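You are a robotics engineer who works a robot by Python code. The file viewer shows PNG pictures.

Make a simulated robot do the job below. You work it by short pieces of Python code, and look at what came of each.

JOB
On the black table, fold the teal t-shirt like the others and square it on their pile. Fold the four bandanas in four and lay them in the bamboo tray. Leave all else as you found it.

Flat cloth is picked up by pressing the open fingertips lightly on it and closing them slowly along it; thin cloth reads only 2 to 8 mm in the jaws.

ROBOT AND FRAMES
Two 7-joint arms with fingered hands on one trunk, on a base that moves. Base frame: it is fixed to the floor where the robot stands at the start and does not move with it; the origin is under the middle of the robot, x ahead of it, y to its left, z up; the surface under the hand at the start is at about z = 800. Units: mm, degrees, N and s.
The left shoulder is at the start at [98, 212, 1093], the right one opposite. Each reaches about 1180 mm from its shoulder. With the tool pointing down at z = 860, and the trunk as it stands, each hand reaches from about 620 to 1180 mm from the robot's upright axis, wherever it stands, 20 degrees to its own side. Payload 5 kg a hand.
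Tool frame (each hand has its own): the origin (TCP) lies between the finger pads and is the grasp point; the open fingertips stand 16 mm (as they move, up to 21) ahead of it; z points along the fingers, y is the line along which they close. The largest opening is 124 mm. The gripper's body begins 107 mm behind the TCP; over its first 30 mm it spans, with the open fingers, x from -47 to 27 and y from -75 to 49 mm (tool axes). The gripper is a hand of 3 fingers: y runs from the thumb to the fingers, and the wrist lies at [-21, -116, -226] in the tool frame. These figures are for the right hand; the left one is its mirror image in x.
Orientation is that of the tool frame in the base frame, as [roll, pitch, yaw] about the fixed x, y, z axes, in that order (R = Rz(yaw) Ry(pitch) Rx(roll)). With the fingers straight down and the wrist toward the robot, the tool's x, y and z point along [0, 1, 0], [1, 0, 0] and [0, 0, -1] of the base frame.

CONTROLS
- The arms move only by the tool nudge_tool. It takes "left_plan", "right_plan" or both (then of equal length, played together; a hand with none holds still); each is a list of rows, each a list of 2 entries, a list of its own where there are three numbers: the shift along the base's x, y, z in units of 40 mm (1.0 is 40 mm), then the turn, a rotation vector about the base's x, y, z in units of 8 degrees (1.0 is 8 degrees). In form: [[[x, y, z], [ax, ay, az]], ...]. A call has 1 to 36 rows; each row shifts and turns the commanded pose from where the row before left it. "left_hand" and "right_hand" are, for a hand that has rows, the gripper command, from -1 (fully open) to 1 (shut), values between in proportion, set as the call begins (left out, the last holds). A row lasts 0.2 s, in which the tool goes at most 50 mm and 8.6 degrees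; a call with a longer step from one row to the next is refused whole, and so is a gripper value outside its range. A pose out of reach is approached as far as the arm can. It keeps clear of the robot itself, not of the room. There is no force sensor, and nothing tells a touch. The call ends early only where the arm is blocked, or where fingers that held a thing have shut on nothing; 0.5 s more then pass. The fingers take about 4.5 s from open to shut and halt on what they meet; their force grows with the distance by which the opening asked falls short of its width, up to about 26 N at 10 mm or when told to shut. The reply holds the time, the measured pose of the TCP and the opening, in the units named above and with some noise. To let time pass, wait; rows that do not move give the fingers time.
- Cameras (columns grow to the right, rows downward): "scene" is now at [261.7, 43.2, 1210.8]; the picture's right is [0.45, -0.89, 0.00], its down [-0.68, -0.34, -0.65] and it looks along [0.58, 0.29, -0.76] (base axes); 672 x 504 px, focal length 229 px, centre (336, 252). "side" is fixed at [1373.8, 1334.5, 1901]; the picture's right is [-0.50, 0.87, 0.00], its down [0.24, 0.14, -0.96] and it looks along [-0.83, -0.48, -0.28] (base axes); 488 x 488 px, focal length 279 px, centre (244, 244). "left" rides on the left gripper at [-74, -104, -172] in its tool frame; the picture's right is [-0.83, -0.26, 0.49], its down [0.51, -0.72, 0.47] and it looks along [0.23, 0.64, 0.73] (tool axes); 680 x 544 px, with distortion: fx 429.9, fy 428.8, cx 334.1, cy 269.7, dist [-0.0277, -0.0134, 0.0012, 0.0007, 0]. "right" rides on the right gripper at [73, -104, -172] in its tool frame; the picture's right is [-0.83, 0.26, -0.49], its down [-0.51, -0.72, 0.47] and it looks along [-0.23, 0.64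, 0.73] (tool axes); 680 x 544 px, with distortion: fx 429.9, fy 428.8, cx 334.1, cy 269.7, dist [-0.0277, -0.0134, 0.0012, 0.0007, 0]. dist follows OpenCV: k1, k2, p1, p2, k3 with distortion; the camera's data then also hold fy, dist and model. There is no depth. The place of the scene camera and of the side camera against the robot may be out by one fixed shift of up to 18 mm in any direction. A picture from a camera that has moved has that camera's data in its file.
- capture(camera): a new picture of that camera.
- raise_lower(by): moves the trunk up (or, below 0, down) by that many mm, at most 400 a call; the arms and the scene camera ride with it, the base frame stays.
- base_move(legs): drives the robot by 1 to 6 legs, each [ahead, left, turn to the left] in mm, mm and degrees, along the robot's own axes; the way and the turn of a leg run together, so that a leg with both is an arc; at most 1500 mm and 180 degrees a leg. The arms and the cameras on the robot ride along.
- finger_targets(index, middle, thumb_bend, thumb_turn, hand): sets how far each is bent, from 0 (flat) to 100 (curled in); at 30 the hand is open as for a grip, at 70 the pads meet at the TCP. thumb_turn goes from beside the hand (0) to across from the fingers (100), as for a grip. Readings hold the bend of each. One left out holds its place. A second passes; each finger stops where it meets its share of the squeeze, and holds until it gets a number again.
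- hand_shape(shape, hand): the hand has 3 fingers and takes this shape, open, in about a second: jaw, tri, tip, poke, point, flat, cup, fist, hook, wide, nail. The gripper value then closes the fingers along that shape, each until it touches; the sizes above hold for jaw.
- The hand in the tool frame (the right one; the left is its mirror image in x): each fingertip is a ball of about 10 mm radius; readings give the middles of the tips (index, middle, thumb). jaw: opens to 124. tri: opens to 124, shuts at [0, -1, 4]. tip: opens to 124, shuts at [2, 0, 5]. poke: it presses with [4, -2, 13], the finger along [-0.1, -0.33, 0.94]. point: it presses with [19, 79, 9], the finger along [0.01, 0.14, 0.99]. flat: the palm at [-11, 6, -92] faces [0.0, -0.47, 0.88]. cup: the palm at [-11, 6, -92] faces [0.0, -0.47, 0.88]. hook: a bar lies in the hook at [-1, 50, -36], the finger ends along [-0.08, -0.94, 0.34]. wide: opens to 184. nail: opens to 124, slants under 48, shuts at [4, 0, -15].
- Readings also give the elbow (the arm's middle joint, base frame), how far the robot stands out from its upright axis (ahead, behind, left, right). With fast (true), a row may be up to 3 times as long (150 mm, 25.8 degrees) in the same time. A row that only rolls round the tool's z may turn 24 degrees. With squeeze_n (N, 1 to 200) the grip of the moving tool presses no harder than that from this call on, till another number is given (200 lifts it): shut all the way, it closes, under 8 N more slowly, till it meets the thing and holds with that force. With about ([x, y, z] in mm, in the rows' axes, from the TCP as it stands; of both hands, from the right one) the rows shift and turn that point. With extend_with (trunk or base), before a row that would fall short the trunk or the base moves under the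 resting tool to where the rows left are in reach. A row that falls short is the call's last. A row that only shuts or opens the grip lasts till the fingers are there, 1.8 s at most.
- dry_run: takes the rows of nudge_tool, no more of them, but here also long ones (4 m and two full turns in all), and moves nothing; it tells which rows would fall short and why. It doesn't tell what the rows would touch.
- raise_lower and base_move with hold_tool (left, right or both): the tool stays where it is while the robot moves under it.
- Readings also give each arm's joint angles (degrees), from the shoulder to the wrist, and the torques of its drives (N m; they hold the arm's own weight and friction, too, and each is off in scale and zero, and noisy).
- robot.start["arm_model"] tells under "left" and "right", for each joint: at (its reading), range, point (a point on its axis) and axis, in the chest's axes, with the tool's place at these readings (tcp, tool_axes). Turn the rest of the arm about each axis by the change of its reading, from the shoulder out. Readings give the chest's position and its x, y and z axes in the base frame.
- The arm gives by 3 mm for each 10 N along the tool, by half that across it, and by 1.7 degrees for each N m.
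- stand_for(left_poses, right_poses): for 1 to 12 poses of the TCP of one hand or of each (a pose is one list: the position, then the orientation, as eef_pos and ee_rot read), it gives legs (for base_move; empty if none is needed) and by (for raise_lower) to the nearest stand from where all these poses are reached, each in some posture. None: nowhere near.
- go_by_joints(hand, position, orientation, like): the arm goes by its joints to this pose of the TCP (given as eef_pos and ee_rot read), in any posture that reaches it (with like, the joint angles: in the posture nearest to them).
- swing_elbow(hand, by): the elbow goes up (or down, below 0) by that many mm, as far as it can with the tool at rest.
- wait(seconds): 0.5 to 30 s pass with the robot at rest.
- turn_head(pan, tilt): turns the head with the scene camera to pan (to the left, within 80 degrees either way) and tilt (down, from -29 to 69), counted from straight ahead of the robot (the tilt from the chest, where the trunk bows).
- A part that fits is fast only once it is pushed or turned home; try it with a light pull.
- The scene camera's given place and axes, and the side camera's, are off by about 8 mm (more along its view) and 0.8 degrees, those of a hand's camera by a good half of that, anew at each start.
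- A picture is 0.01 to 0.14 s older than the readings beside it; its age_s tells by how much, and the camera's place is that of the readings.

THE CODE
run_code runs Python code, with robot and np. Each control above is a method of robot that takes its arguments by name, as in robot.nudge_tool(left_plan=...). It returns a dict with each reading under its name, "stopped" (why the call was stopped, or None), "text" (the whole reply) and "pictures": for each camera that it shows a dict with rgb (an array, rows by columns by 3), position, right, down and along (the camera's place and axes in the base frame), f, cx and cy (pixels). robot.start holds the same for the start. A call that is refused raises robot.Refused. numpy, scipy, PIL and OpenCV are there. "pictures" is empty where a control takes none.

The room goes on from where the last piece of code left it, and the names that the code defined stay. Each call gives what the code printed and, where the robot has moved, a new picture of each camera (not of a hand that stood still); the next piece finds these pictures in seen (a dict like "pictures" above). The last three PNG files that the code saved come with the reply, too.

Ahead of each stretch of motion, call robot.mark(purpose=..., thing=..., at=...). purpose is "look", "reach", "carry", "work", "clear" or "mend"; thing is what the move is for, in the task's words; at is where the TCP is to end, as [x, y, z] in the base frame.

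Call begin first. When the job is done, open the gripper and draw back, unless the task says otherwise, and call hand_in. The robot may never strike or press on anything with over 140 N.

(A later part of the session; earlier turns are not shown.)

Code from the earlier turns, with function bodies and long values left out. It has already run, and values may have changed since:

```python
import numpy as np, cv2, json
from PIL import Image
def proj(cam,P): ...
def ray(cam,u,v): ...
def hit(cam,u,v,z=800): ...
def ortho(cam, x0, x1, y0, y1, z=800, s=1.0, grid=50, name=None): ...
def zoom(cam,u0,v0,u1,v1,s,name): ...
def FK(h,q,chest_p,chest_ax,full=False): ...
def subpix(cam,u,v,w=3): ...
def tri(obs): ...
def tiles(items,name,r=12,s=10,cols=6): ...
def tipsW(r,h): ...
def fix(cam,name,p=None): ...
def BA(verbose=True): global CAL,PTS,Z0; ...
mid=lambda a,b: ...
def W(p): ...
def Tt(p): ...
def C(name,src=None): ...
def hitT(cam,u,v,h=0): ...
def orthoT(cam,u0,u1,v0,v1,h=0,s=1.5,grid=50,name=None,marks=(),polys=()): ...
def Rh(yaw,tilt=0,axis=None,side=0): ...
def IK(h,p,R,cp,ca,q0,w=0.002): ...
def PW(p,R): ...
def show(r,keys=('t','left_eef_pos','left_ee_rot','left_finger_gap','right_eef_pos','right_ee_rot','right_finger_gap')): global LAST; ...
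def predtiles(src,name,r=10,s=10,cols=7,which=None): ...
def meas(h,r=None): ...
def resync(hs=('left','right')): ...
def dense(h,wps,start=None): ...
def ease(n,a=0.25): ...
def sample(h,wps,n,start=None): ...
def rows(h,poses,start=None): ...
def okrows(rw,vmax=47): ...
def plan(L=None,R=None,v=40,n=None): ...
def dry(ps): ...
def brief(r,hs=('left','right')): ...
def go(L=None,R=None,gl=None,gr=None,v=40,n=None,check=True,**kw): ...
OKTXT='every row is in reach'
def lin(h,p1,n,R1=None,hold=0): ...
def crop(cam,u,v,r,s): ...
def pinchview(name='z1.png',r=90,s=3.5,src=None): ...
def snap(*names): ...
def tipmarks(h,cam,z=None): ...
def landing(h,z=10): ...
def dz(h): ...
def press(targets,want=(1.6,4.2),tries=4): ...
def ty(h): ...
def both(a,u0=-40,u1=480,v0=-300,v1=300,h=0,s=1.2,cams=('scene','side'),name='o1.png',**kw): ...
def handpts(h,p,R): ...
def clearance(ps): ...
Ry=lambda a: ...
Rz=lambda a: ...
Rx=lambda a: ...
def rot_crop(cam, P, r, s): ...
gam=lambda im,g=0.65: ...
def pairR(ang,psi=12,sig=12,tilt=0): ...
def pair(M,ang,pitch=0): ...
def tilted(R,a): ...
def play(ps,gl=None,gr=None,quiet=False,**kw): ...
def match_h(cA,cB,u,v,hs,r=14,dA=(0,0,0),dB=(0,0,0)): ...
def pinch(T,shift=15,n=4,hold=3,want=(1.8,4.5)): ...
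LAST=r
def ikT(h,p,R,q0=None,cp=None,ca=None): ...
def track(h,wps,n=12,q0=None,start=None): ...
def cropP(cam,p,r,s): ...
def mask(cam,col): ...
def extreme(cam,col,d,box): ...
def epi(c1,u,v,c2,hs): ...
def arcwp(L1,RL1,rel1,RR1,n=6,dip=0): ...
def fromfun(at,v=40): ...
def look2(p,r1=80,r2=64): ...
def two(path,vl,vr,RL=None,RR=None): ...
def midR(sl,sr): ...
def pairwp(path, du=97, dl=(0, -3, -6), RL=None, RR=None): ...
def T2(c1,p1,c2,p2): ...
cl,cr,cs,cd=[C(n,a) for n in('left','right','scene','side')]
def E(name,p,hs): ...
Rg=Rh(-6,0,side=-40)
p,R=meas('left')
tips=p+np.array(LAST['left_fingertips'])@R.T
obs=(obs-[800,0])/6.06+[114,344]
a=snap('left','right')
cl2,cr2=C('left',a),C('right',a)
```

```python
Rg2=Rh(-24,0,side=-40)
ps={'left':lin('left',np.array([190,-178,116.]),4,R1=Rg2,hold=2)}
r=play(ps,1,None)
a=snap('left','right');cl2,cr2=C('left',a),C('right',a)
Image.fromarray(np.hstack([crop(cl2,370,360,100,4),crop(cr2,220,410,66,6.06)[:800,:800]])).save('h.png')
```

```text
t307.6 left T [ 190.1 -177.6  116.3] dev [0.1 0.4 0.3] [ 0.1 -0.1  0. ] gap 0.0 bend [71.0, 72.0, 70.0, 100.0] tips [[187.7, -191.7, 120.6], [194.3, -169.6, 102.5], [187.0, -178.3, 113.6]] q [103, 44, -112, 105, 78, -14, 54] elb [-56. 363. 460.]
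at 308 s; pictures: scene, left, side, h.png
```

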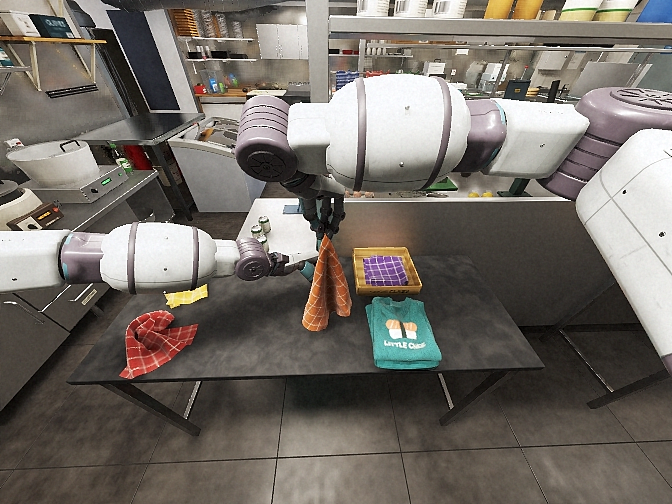

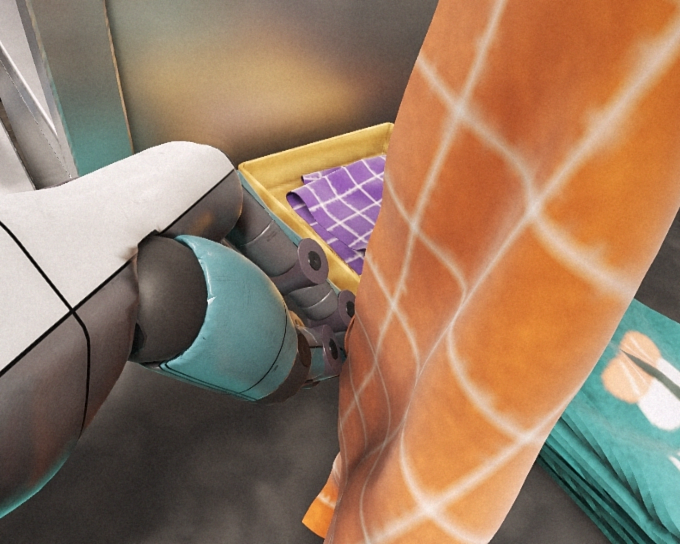

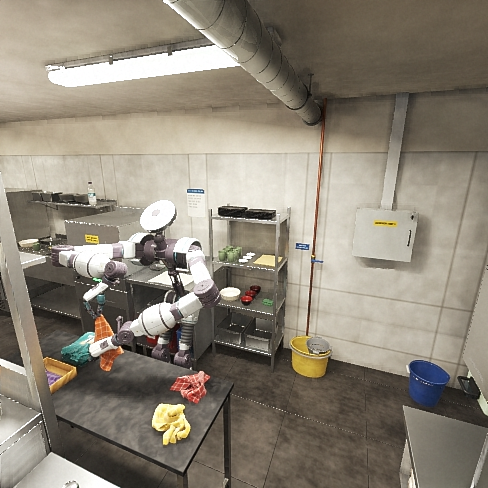

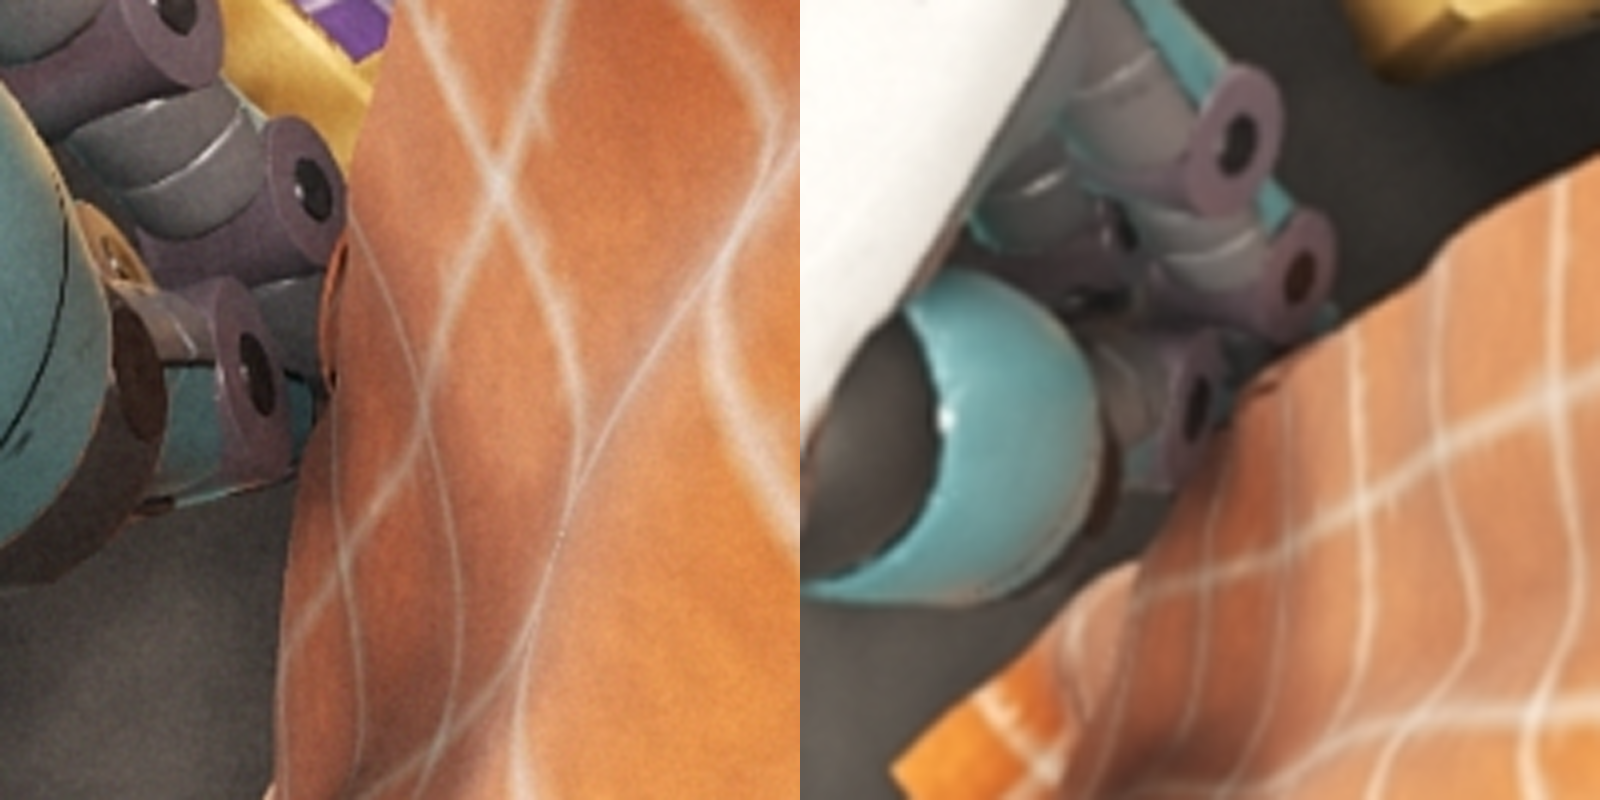

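```python
r=go([(np.array([205,-118,124.]),Rh(-12,0,side=-40))],None,v=18)
a=snap('left','right');cl2,cr2=C('left',a),C('right',a)
Image.fromarray(np.hstack([crop(cl2,390,360,100,4),crop(cr2,190,410,66,6.06)[:800,:800]])).save('h.png')
```

```text
t311.9 left T [ 204.8 -117.7  124.1] dev [-0.2  0.3  0.1] [ 0.3  0.2 -0. ] gap 0.0 bend [70.0, 71.0, 70.0, 100.0] tips [[209.2, -130.7, 126.9], [210.8, -108.4, 111.3], [204.3, -116.6, 121.5]] q [94, 52, -100, 109, 56, -22, 75] elb [-111.  411.  424.]
at 313 s; pictures: scene, left, side, h.png
```

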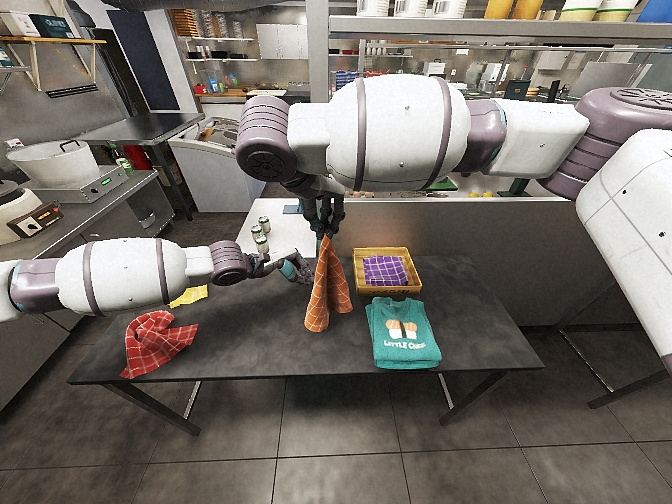

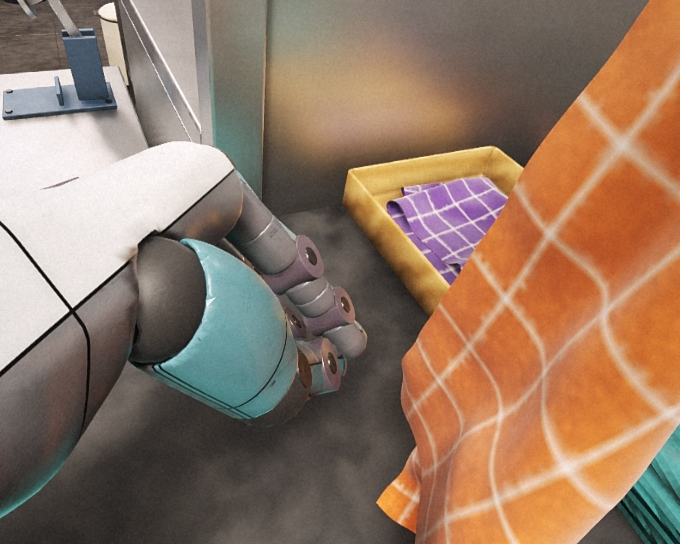

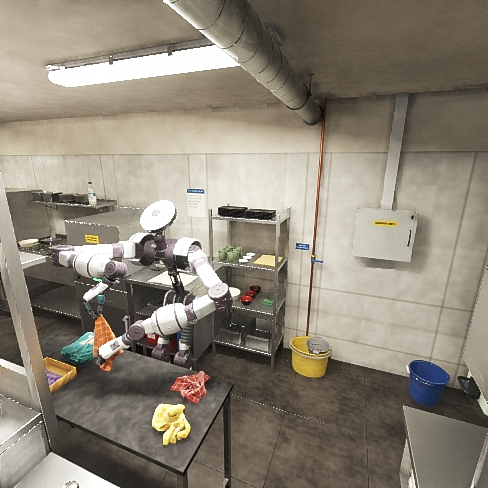

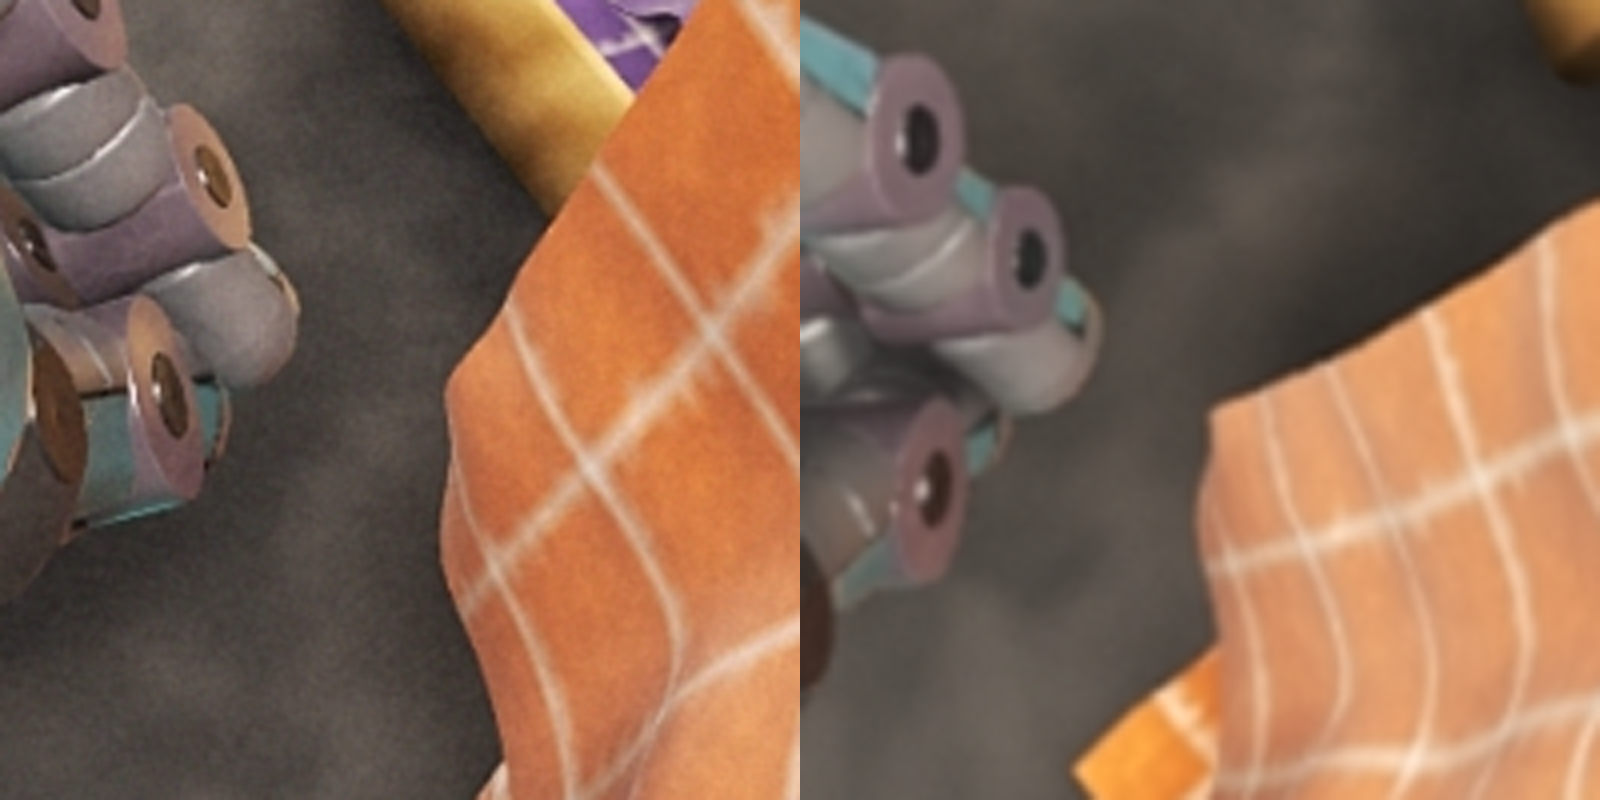

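```python
a=snap();cl,cr,cs,cd=[C(n,a) for n in('left','right','scene','side')]
Image.fromarray(np.hstack([crop(cs,325,285,50,8),crop(cd,104,345,32,12.5)])).save('s.png')
Image.fromarray(np.hstack([crop(cl,440,400,100,4),crop(cr,230,430,100,4)])).save('h.png')
def E(name,p,hs,c1=None,c2=None,o=(130,330),s=4): print(name,[(h,((np.array(q)-o)*s+[800,0]).tolist(),P) for h,q,P in epi(c1 or cl,*p,c2 or cr,hs)])
E('N corner?',(401.5,358),(95,105,115,125,135))
E('N cross',(414,402),(80,90,100,110,120))
E('N cross2',(438,377.5),(110,120,130,140))
```

```text
N corner? [(95, [1068.0, 288.0], [204.0, -171.0, 95.0]), (105, [1060.0, 304.0], [199.0, -165.0, 105.0]), (115, [1052.0, 324.0], [195.0, -159.0, 115.0]), (125, [1044.0, 340.0], [191.0, -153.0, 125.0]), (135, [1032.0, 360.0], [187.0, -147.0, 135.0])]
N cross [(80, [1080.0, 392.0], [182.0, -171.0, 80.0]), (90, [1072.0, 404.0], [179.0, -165.0, 90.0]), (100, [1064.0, 420.0], [176.0, -159.0, 100.0]), (110, [1056.0, 432.0], [173.0, -154.0, 110.0]), (120, [1048.0, 448.0], [170.0, -148.0, 120.0])]
N cross2 [(110, [1132.0, 368.0], [179.0, -174.0, 110.0]), (120, [1124.0, 388.0], [176.0, -168.0, 120.0]), (130, [1112.0, 404.0], [173.0, -161.0, 130.0]), (140, [1100.0, 424.0], [169.0, -154.0, 140.0])]
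at 313 s; pictures: s.png, h.png
```

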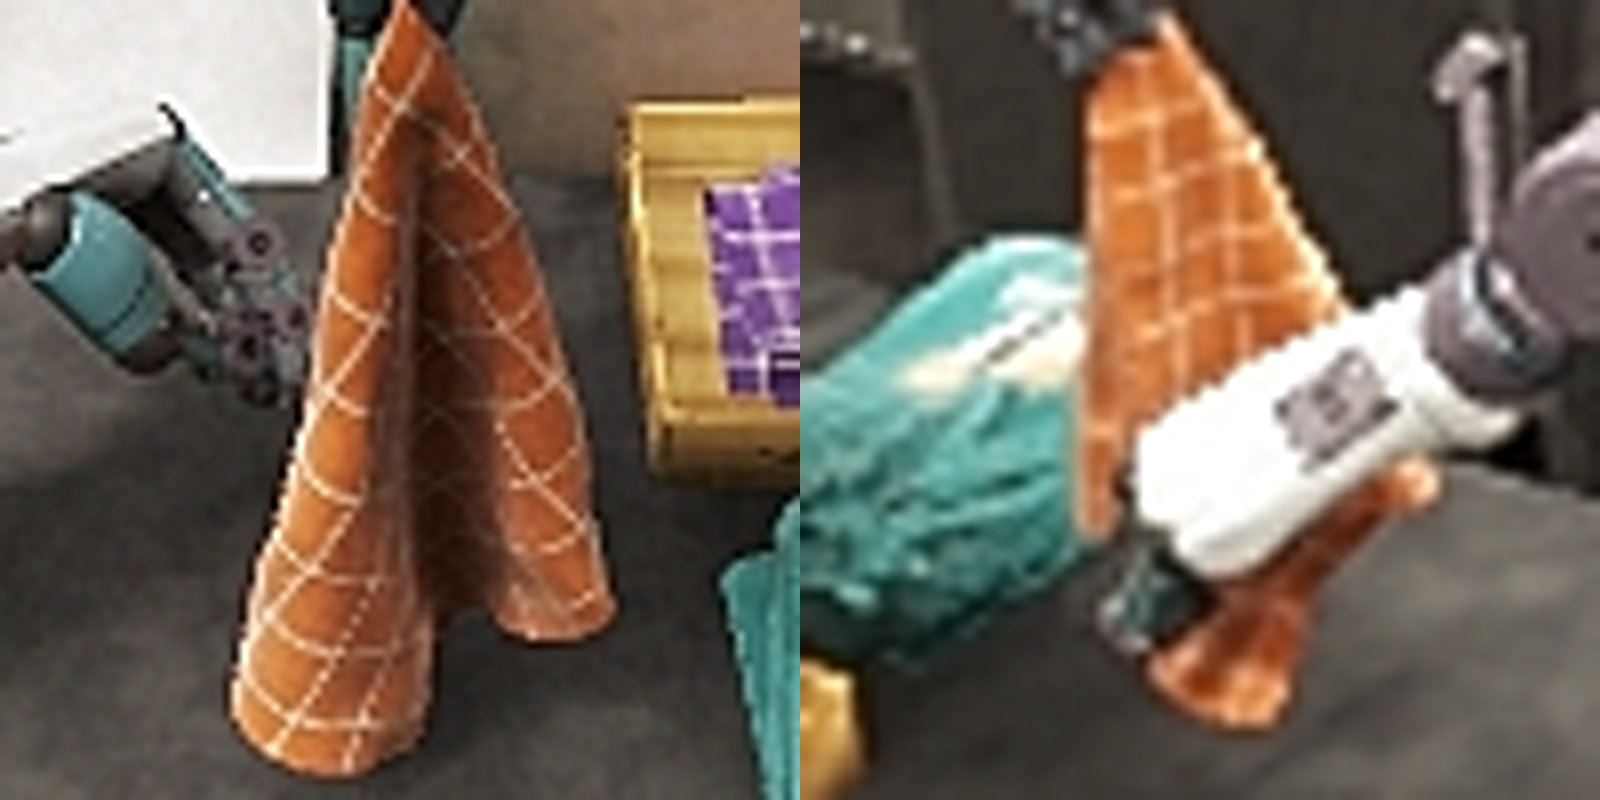

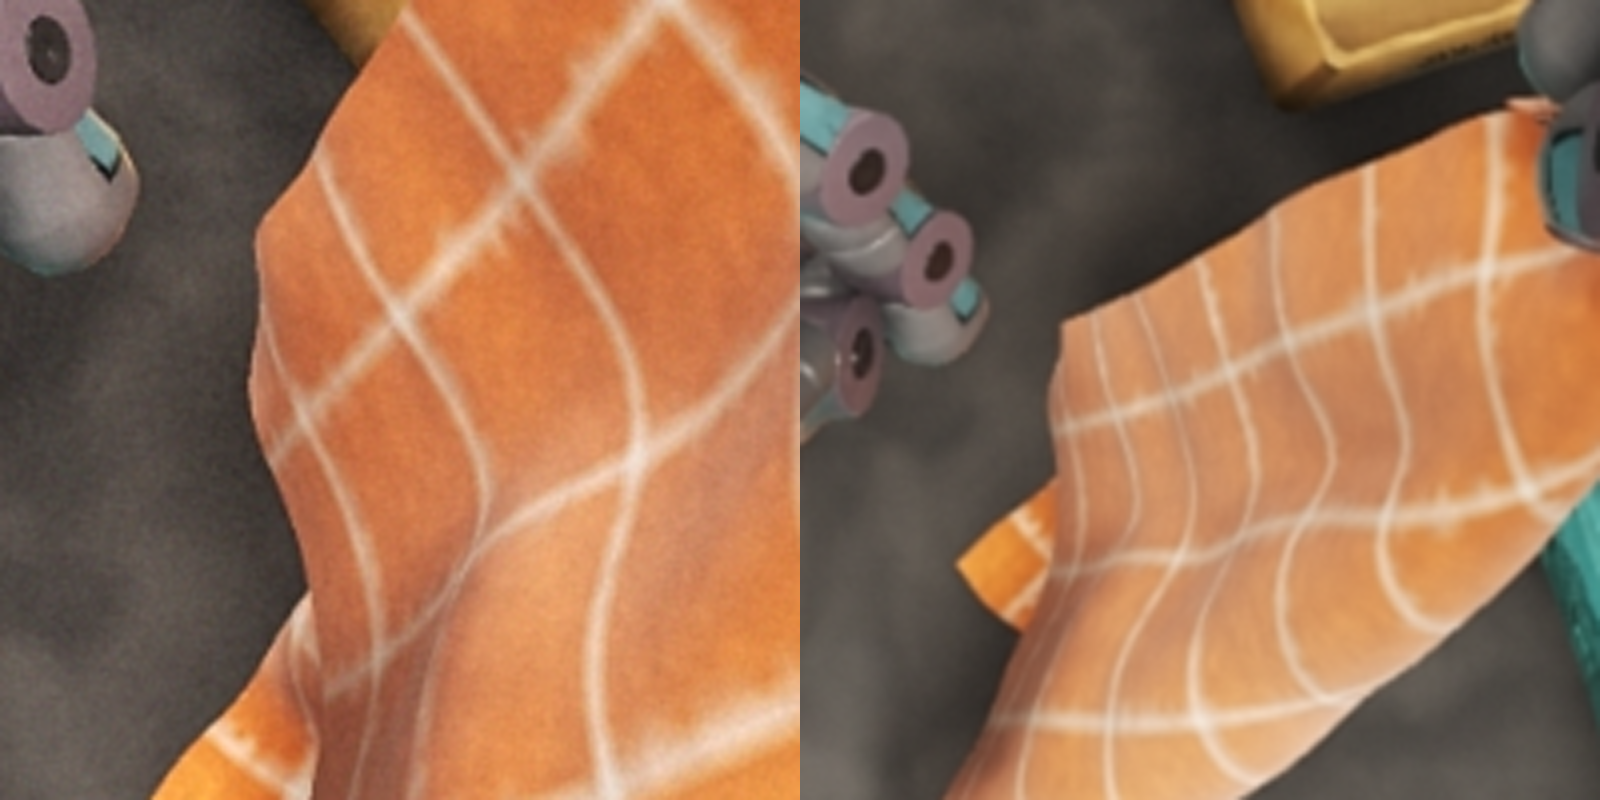

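```python
robot.mark(purpose='mend',thing='open up the hanging orange bandana',at=list(W(np.array([165,-175,360.]))))
ps=plan([(np.array([175,-20,135.]),Rh(-5,0,side=-40))],[(np.array([165,-175,360.]),Rh(12,0,side=45))],v=30)
print(len(ps['left']),clearance(ps));t=dry(ps);assert t.lower().startswith(OKTXT),t
r=play(ps,0.45,None)
a=snap();a=snap()
cl,cr,cs,cd=[C(n,a) for n in('left','right','scene','side')]
Image.fromarray(np.hstack([crop(cs,325,285,50,8),crop(cd,100,345,32,12.5)])).save('s.png')
```

```text
11 [93, 102, 116, 127, 138, 150, 161, 172, 183, 191, 194]
t316.0 left T [174.5 -20.3 135.2] dev [-0.5 -0.3  0.2] [ 0.1 -0.1  0. ] gap 35.1 bend [59.0, 58.0, 58.0, 100.0] tips [[200.8, -31.7, 136.4], [201.8, -14.0, 121.2], [146.3, -19.6, 133.0]] q [92, 65, -97, 116, 52, -22, 79] elb [-196.  471.  437.]
t316.0 right T [ 165.4 -174.4  359. ] dev [ 0.4  0.6 -1. ] [ 0.  -0.1 -0.3] gap 0.0 bend [70.0, 70.0, 70.0, 100.0] tips [[169.1, -162.2, 360.7], [172.2, -177.5, 343.6], [158.4, -173.0, 355.3]] q [102, 58, -83, 123, 74, -38, 75] elb [-132. -753.  482.]
at 318 s; pictures: scene, right, left, side, s.png
```

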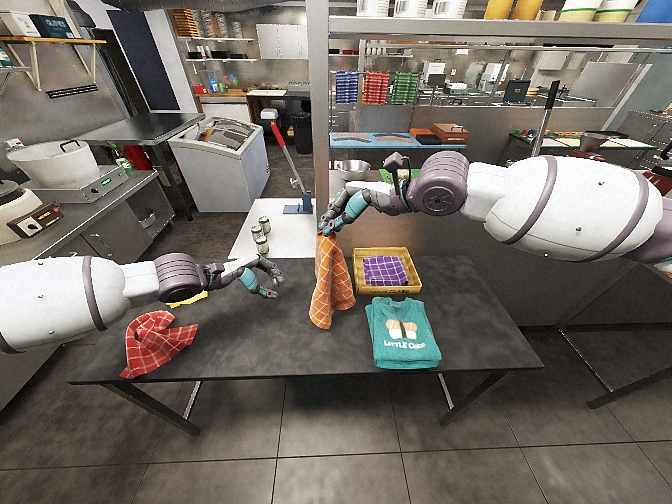

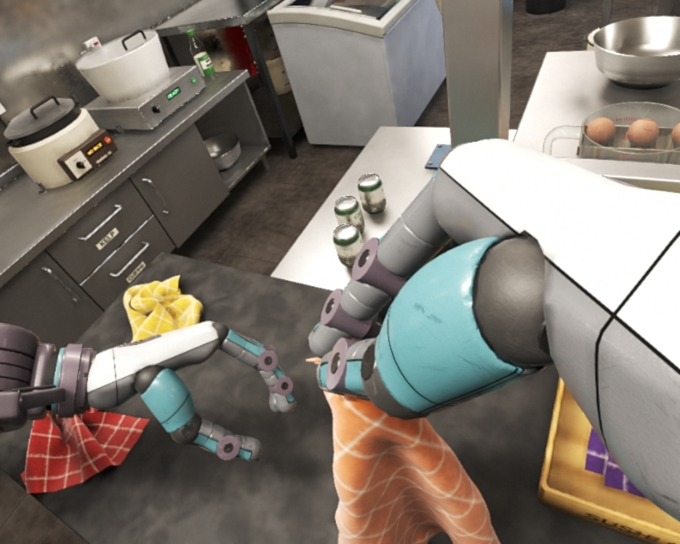

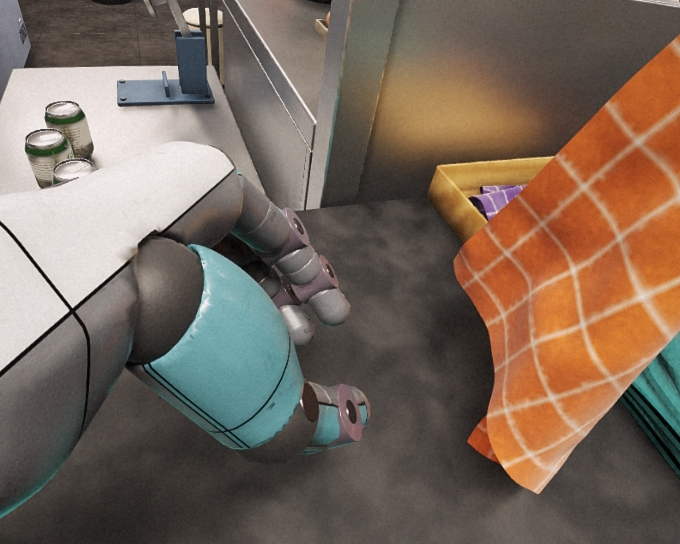

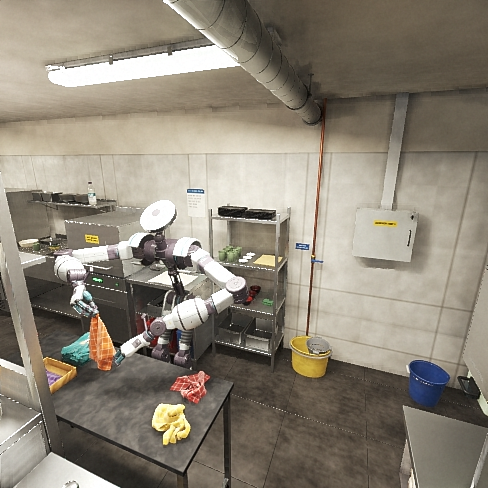

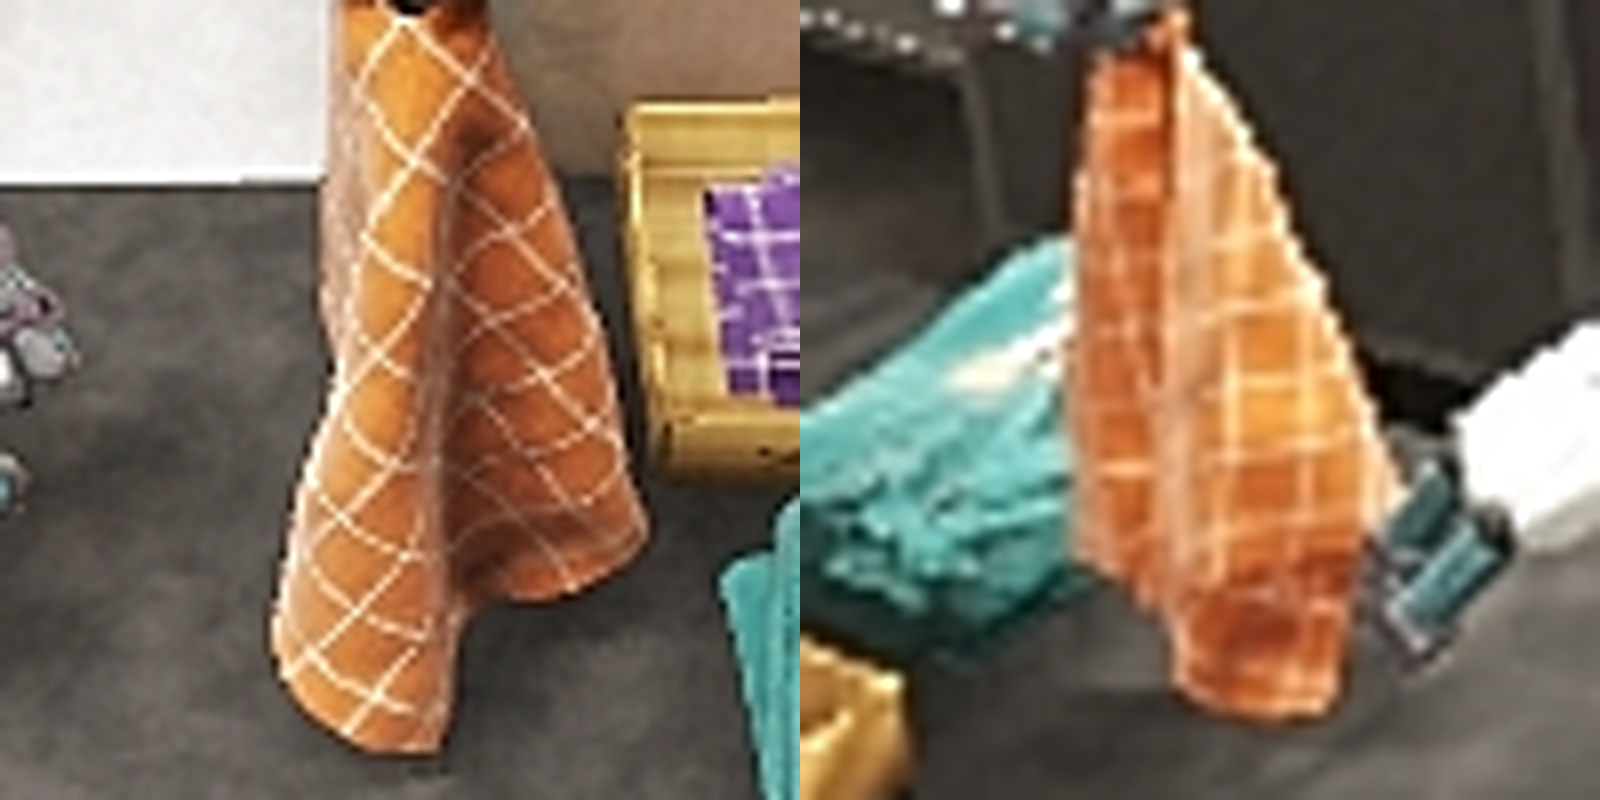

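```python
Image.fromarray(np.hstack([crop(cl,490,290,80,5),crop(cd,100,345,32,12.5)])).save('h.png')
for h,q,P in epi(cl,457,258,cd,(70,80,90,100,110,120,130)): print(h,((np.array(q)-[68,313])*12.5+[800,0]),P,(proj(cs,W(np.array(P)))-[275,235])*8)
for yaw,sd in((55,45),(70,45),(85,40),(100,35)):
    ps=plan(None,[(np.array([150,-165,360.]),Rh(yaw,0,side=sd))],v=30)
    q,e,m=track('right',[(np.array([150,-165,360.]),Rh(yaw,0,side=sd))]);print(yaw,sd,q.round(0),round(e,1),dry(ps)[:120].replace('\n',' '))
```

```text
70 [975.  737.5] [281.0, -190.0, 70.0] [449.73862454 328.63918783]
80 [1012.5  700. ] [273.0, -181.0, 80.0] [429.45207339 326.98161275]
90 [1037.5  675. ] [264.0, -171.0, 90.0] [406.15670117 327.04747502]
100 [1075.  650.] [256.0, -162.0, 100.0] [384.42795067 325.30532117]
110 [1100.  625.] [247.0, -152.0, 110.0] [359.48551352 325.34293512]
120 [1137.5  600. ] [239.0, -143.0, 120.0] [336.15648751 323.50812797]
130 [1162.5  562.5] [230.0, -133.0, 130.0] [309.38452277 323.51313086]
55 45 [ 95.  45. -72. 100. 123. -62.   6.] 0.0 every row is in reach right fingertips at the last pose, as now bent (base frame): [[609.0, 44.0, 1163.0], [623.0, 36.0,
70 45 [ 95.  39. -70.  92. 129. -75.  -6.] 0.0 every row is in reach right fingertips at the last pose, as now bent (base frame): [[606.0, 42.0, 1163.0], [621.0, 38.0,
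85 40 [ 98.  34. -72.  86. 130. -86. -18.] 0.0 every row is in reach right fingertips at the last pose, as now bent (base frame): [[605.0, 40.0, 1162.0], [622.0, 40.0,
100 35 [100.  29. -74.  82. 130. -94. -30.] 0.0 every row is in reach right fingertips at the last pose, as now bent (base frame): [[604.0, 36.0, 1161.0], [622.0, 41.0,
at 318 s; pictures: scene, side, h.png
```

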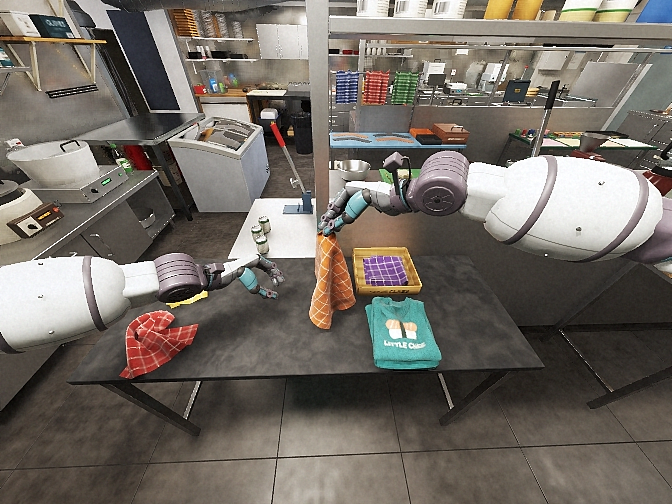

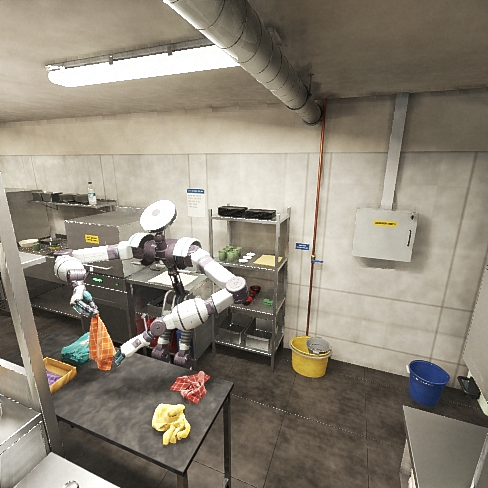

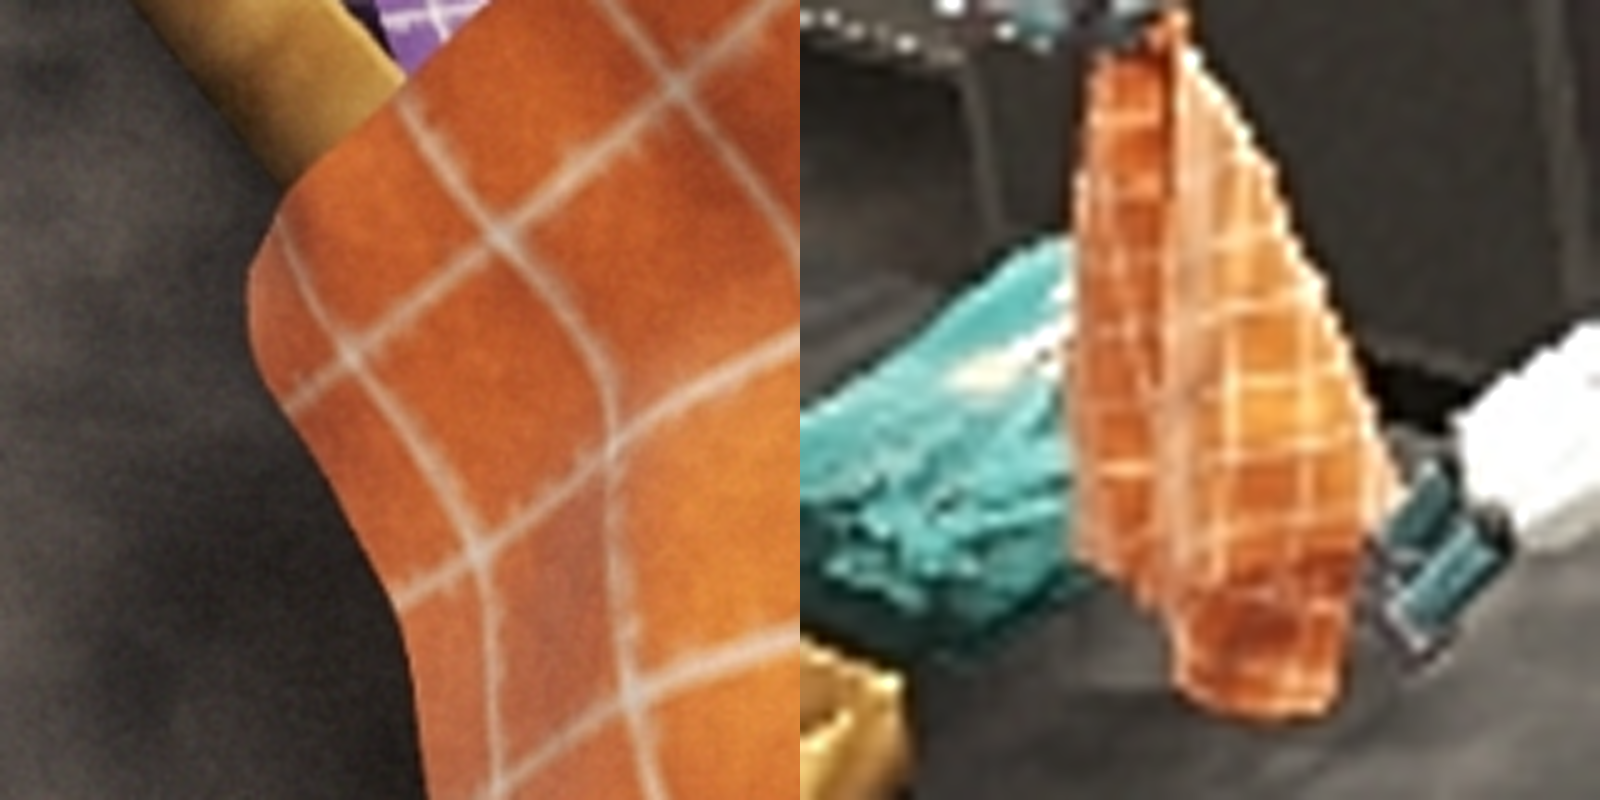

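```python
ps=plan([(np.array([140,-5,140.]),Rh(-3,0,side=-40))],[(np.array([150,-175,360.]),Rh(88,0,side=40))],v=30)
print(len(ps['left']),clearance(ps));t=dry(ps);assert t.lower().startswith(OKTXT),t
robot.mark(purpose='reach',thing='orange bandana, hanging corner',at=list(W(np.array([135,-115,130.]))))
r=play(ps)
a=snap();a=snap()
cl,cr,cs,cd=[C(n,a) for n in('left','right','scene','side')]
Image.fromarray(np.hstack([crop(cs,325,290,50,8),crop(cd,103,345,32,12.5)])).save('s.png')
```

```text
12 [195, 196, 198, 200, 202, 203, 200, 197, 194, 190, 188, 187]
t321.3 left T [139.2  -5.6 140.2] dev [-0.8 -0.6  0.2] [ 0.3 -0.1  0.1] gap 35.1 bend [59.0, 58.0, 58.0, 100.0] tips [[166.0, -16.0, 141.4], [166.3, 1.8, 126.2], [111.0, -5.9, 137.9]] q [89, 69, -96, 122, 44, -24, 86] elb [-231.  489.  440.]
t321.3 right T [ 150.7 -173.9  359.6] dev [ 0.7  1.1 -0.4] [ 0.1 -0.  -0.1] gap 0.0 bend [70.0, 70.0, 70.0, 100.0] tips [[140.3, -168.4, 361.7], [156.7, -166.5, 345.5], [149.1, -179.7, 356.7]] q [99, 34, -74, 85, 132, -87, -21] elb [  -4. -603.  450.]
at 323 s; pictures: scene, right, left, side, s.png
```

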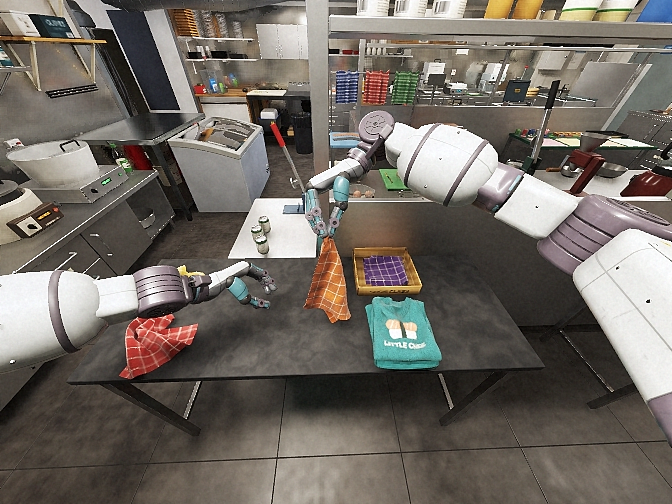

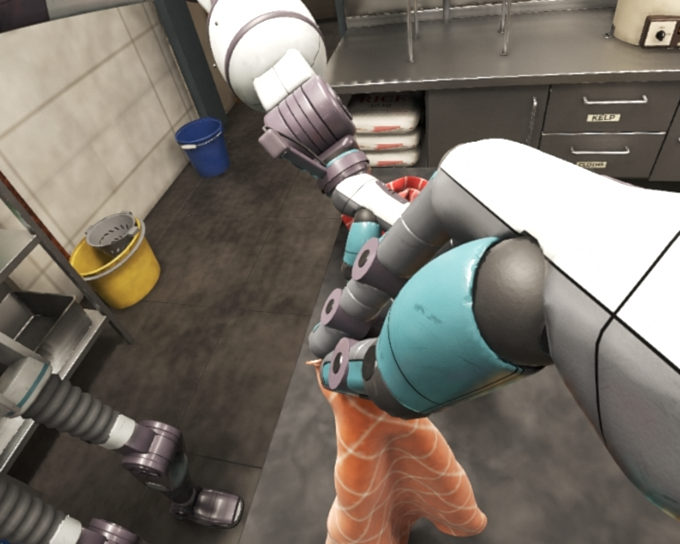

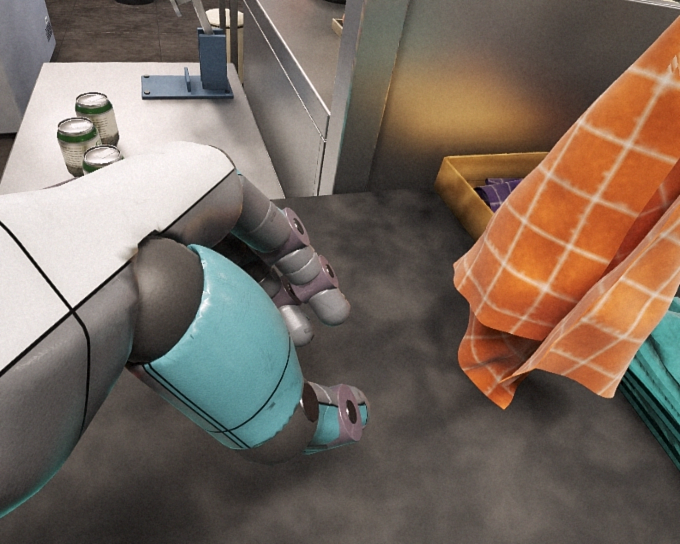

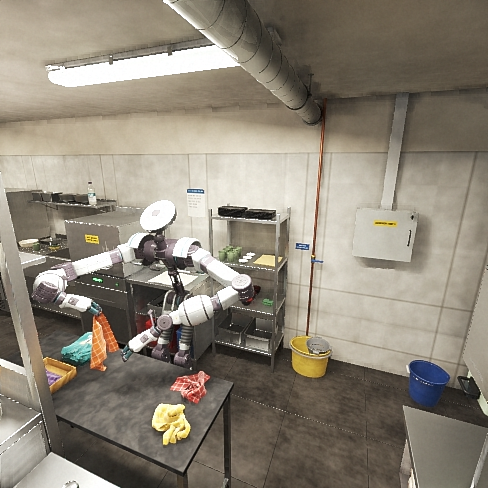

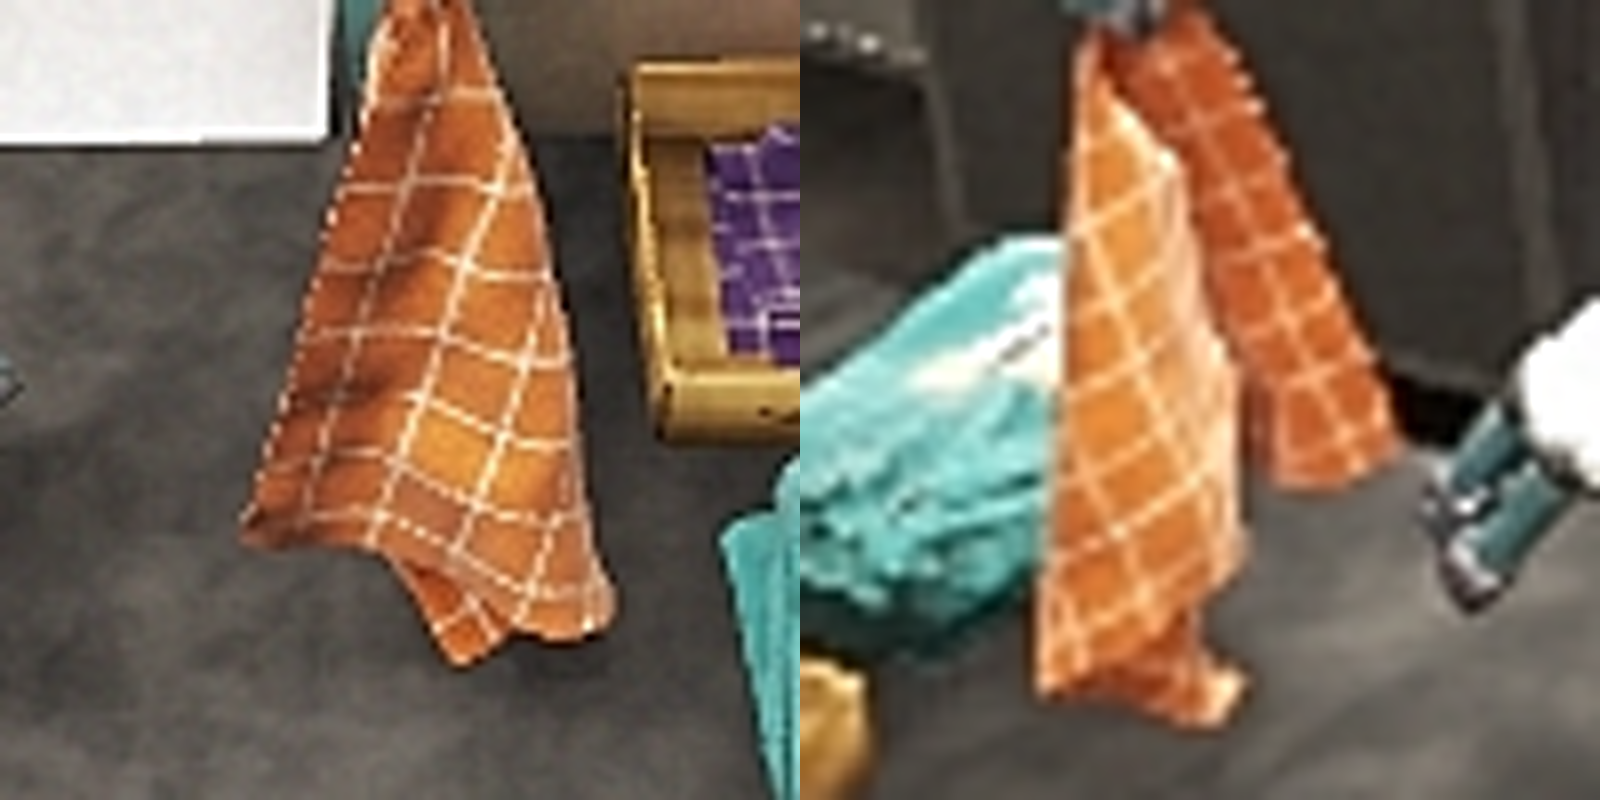

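```python
a=snap();cl,cr,cs,cd=[C(n,a) for n in('left','right','scene','side')]
Image.fromarray(np.hstack([crop(cl,500,280,80,5),crop(cs,318,300,25,16)])).save('h.png')
Image.fromarray(crop(cd,108,348,20,20)).save('s.png')
print(T2(cs,(305,307.5),cd,(118.8,349.4)))
X,e=tri([(cs,305,307.5),(cd,118.8,349.4),(cl,455,263)]);print(Tt(X).round(0),e)
```

```text
(array([ 118., -108.,  113.]), [4.2, 4.2])
[143. -95. 135.] [np.float64(34.1), np.float64(15.1), np.float64(39.8)]
at 325 s; pictures: h.png, s.png
```

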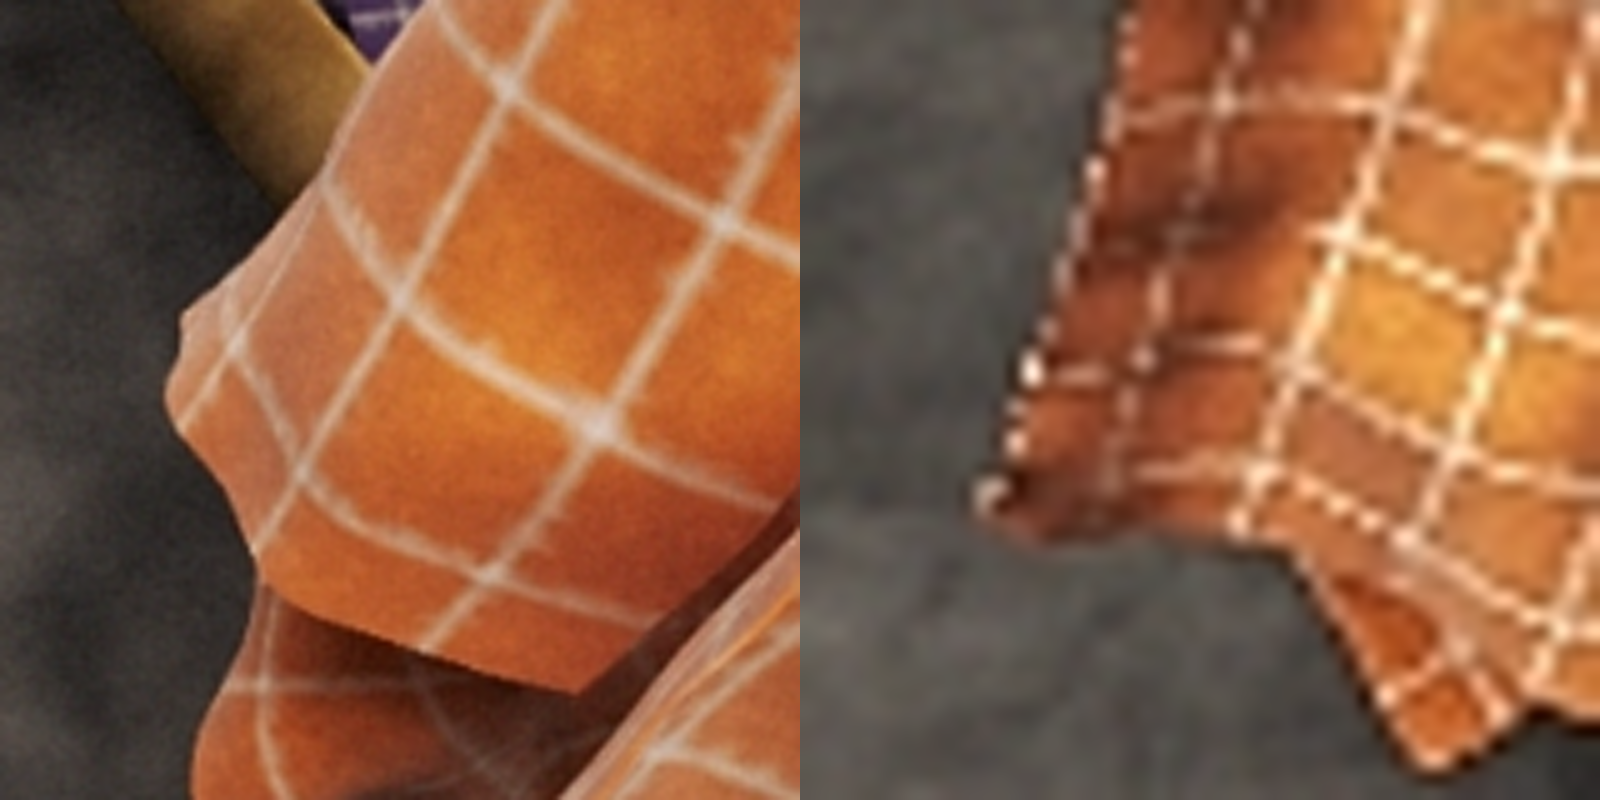

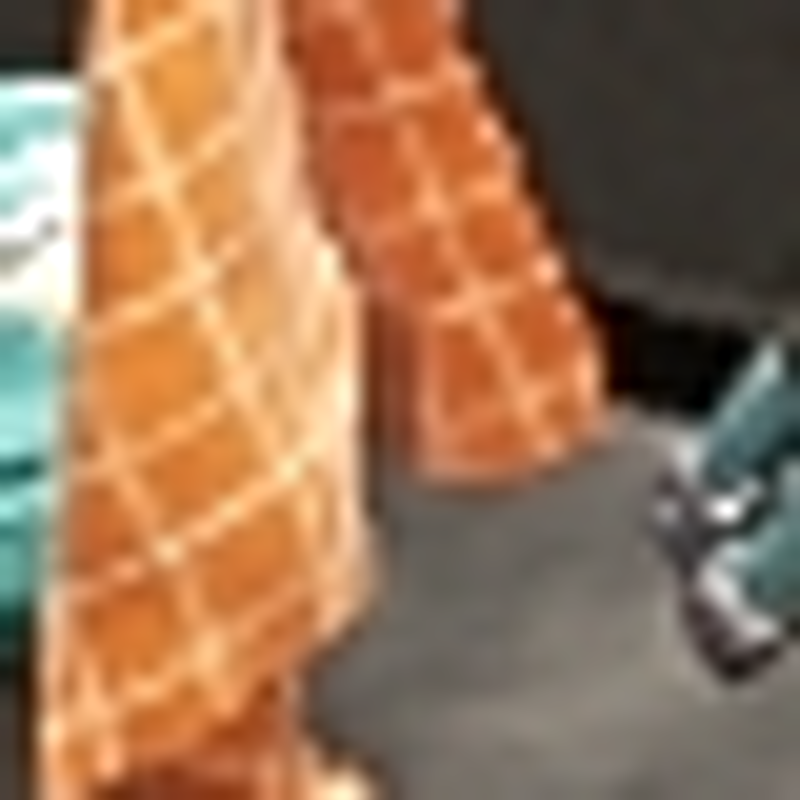

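```python
Image.fromarray(crop(cl,570,340,90,5)).save('h.png')
X,e=tri([(cs,305,307.5),(cd,118.8,349.4),(cl,514,377)]);print(Tt(X).round(0),e)
print(T2(cl,(514,377),cs,(305,307.5)),T2(cl,(514,377),cd,(118.8,349.4)))
print('bottom line1',T2(cs,(312,308.6),cd,(115.5,351)),'line2',T2(cs,(320.6,308.6),cd,(109,352)))
print('edge',T2(cs,(307.5,298),cd,(115.5,341.5)),T2(cs,(310.5,290.5),cd,(113.3,336)))
print('F corner',T2(cl,(536,338),cd,(106,356)),[(h,q,P) for h,q,P in epi(cl,536,338,cd,(80,90,100,110))])
```

```text
[ 117. -111.  116.] [np.float64(2.5), np.float64(7.1), np.float64(5.4)]
(array([ 115., -112.,  122.]), [0.0, 0.0]) (array([ 116., -111.,  115.]), [6.2, 6.2])
bottom line1 (array([ 123., -128.,  101.]), [3.5, 3.5]) line2 (array([ 133., -157.,   92.]), [2.6, 2.6])
edge (array([ 118., -120.,  160.]), [1.5, 1.5]) (array([ 118., -131.,  192.]), [1.3, 1.3])
F corner (array([ 152., -171.,   83.]), [8.1, 8.1]) [(80, [102.0, 355.0], [158.0, -186.0, 80.0]), (90, [104.0, 354.0], [152.0, -176.0, 90.0]), (100, [106.0, 352.0], [147.0, -166.0, 100.0]), (110, [108.0, 350.0], [142.0, -156.0, 110.0])]
at 325 s; pictures: h.png
```

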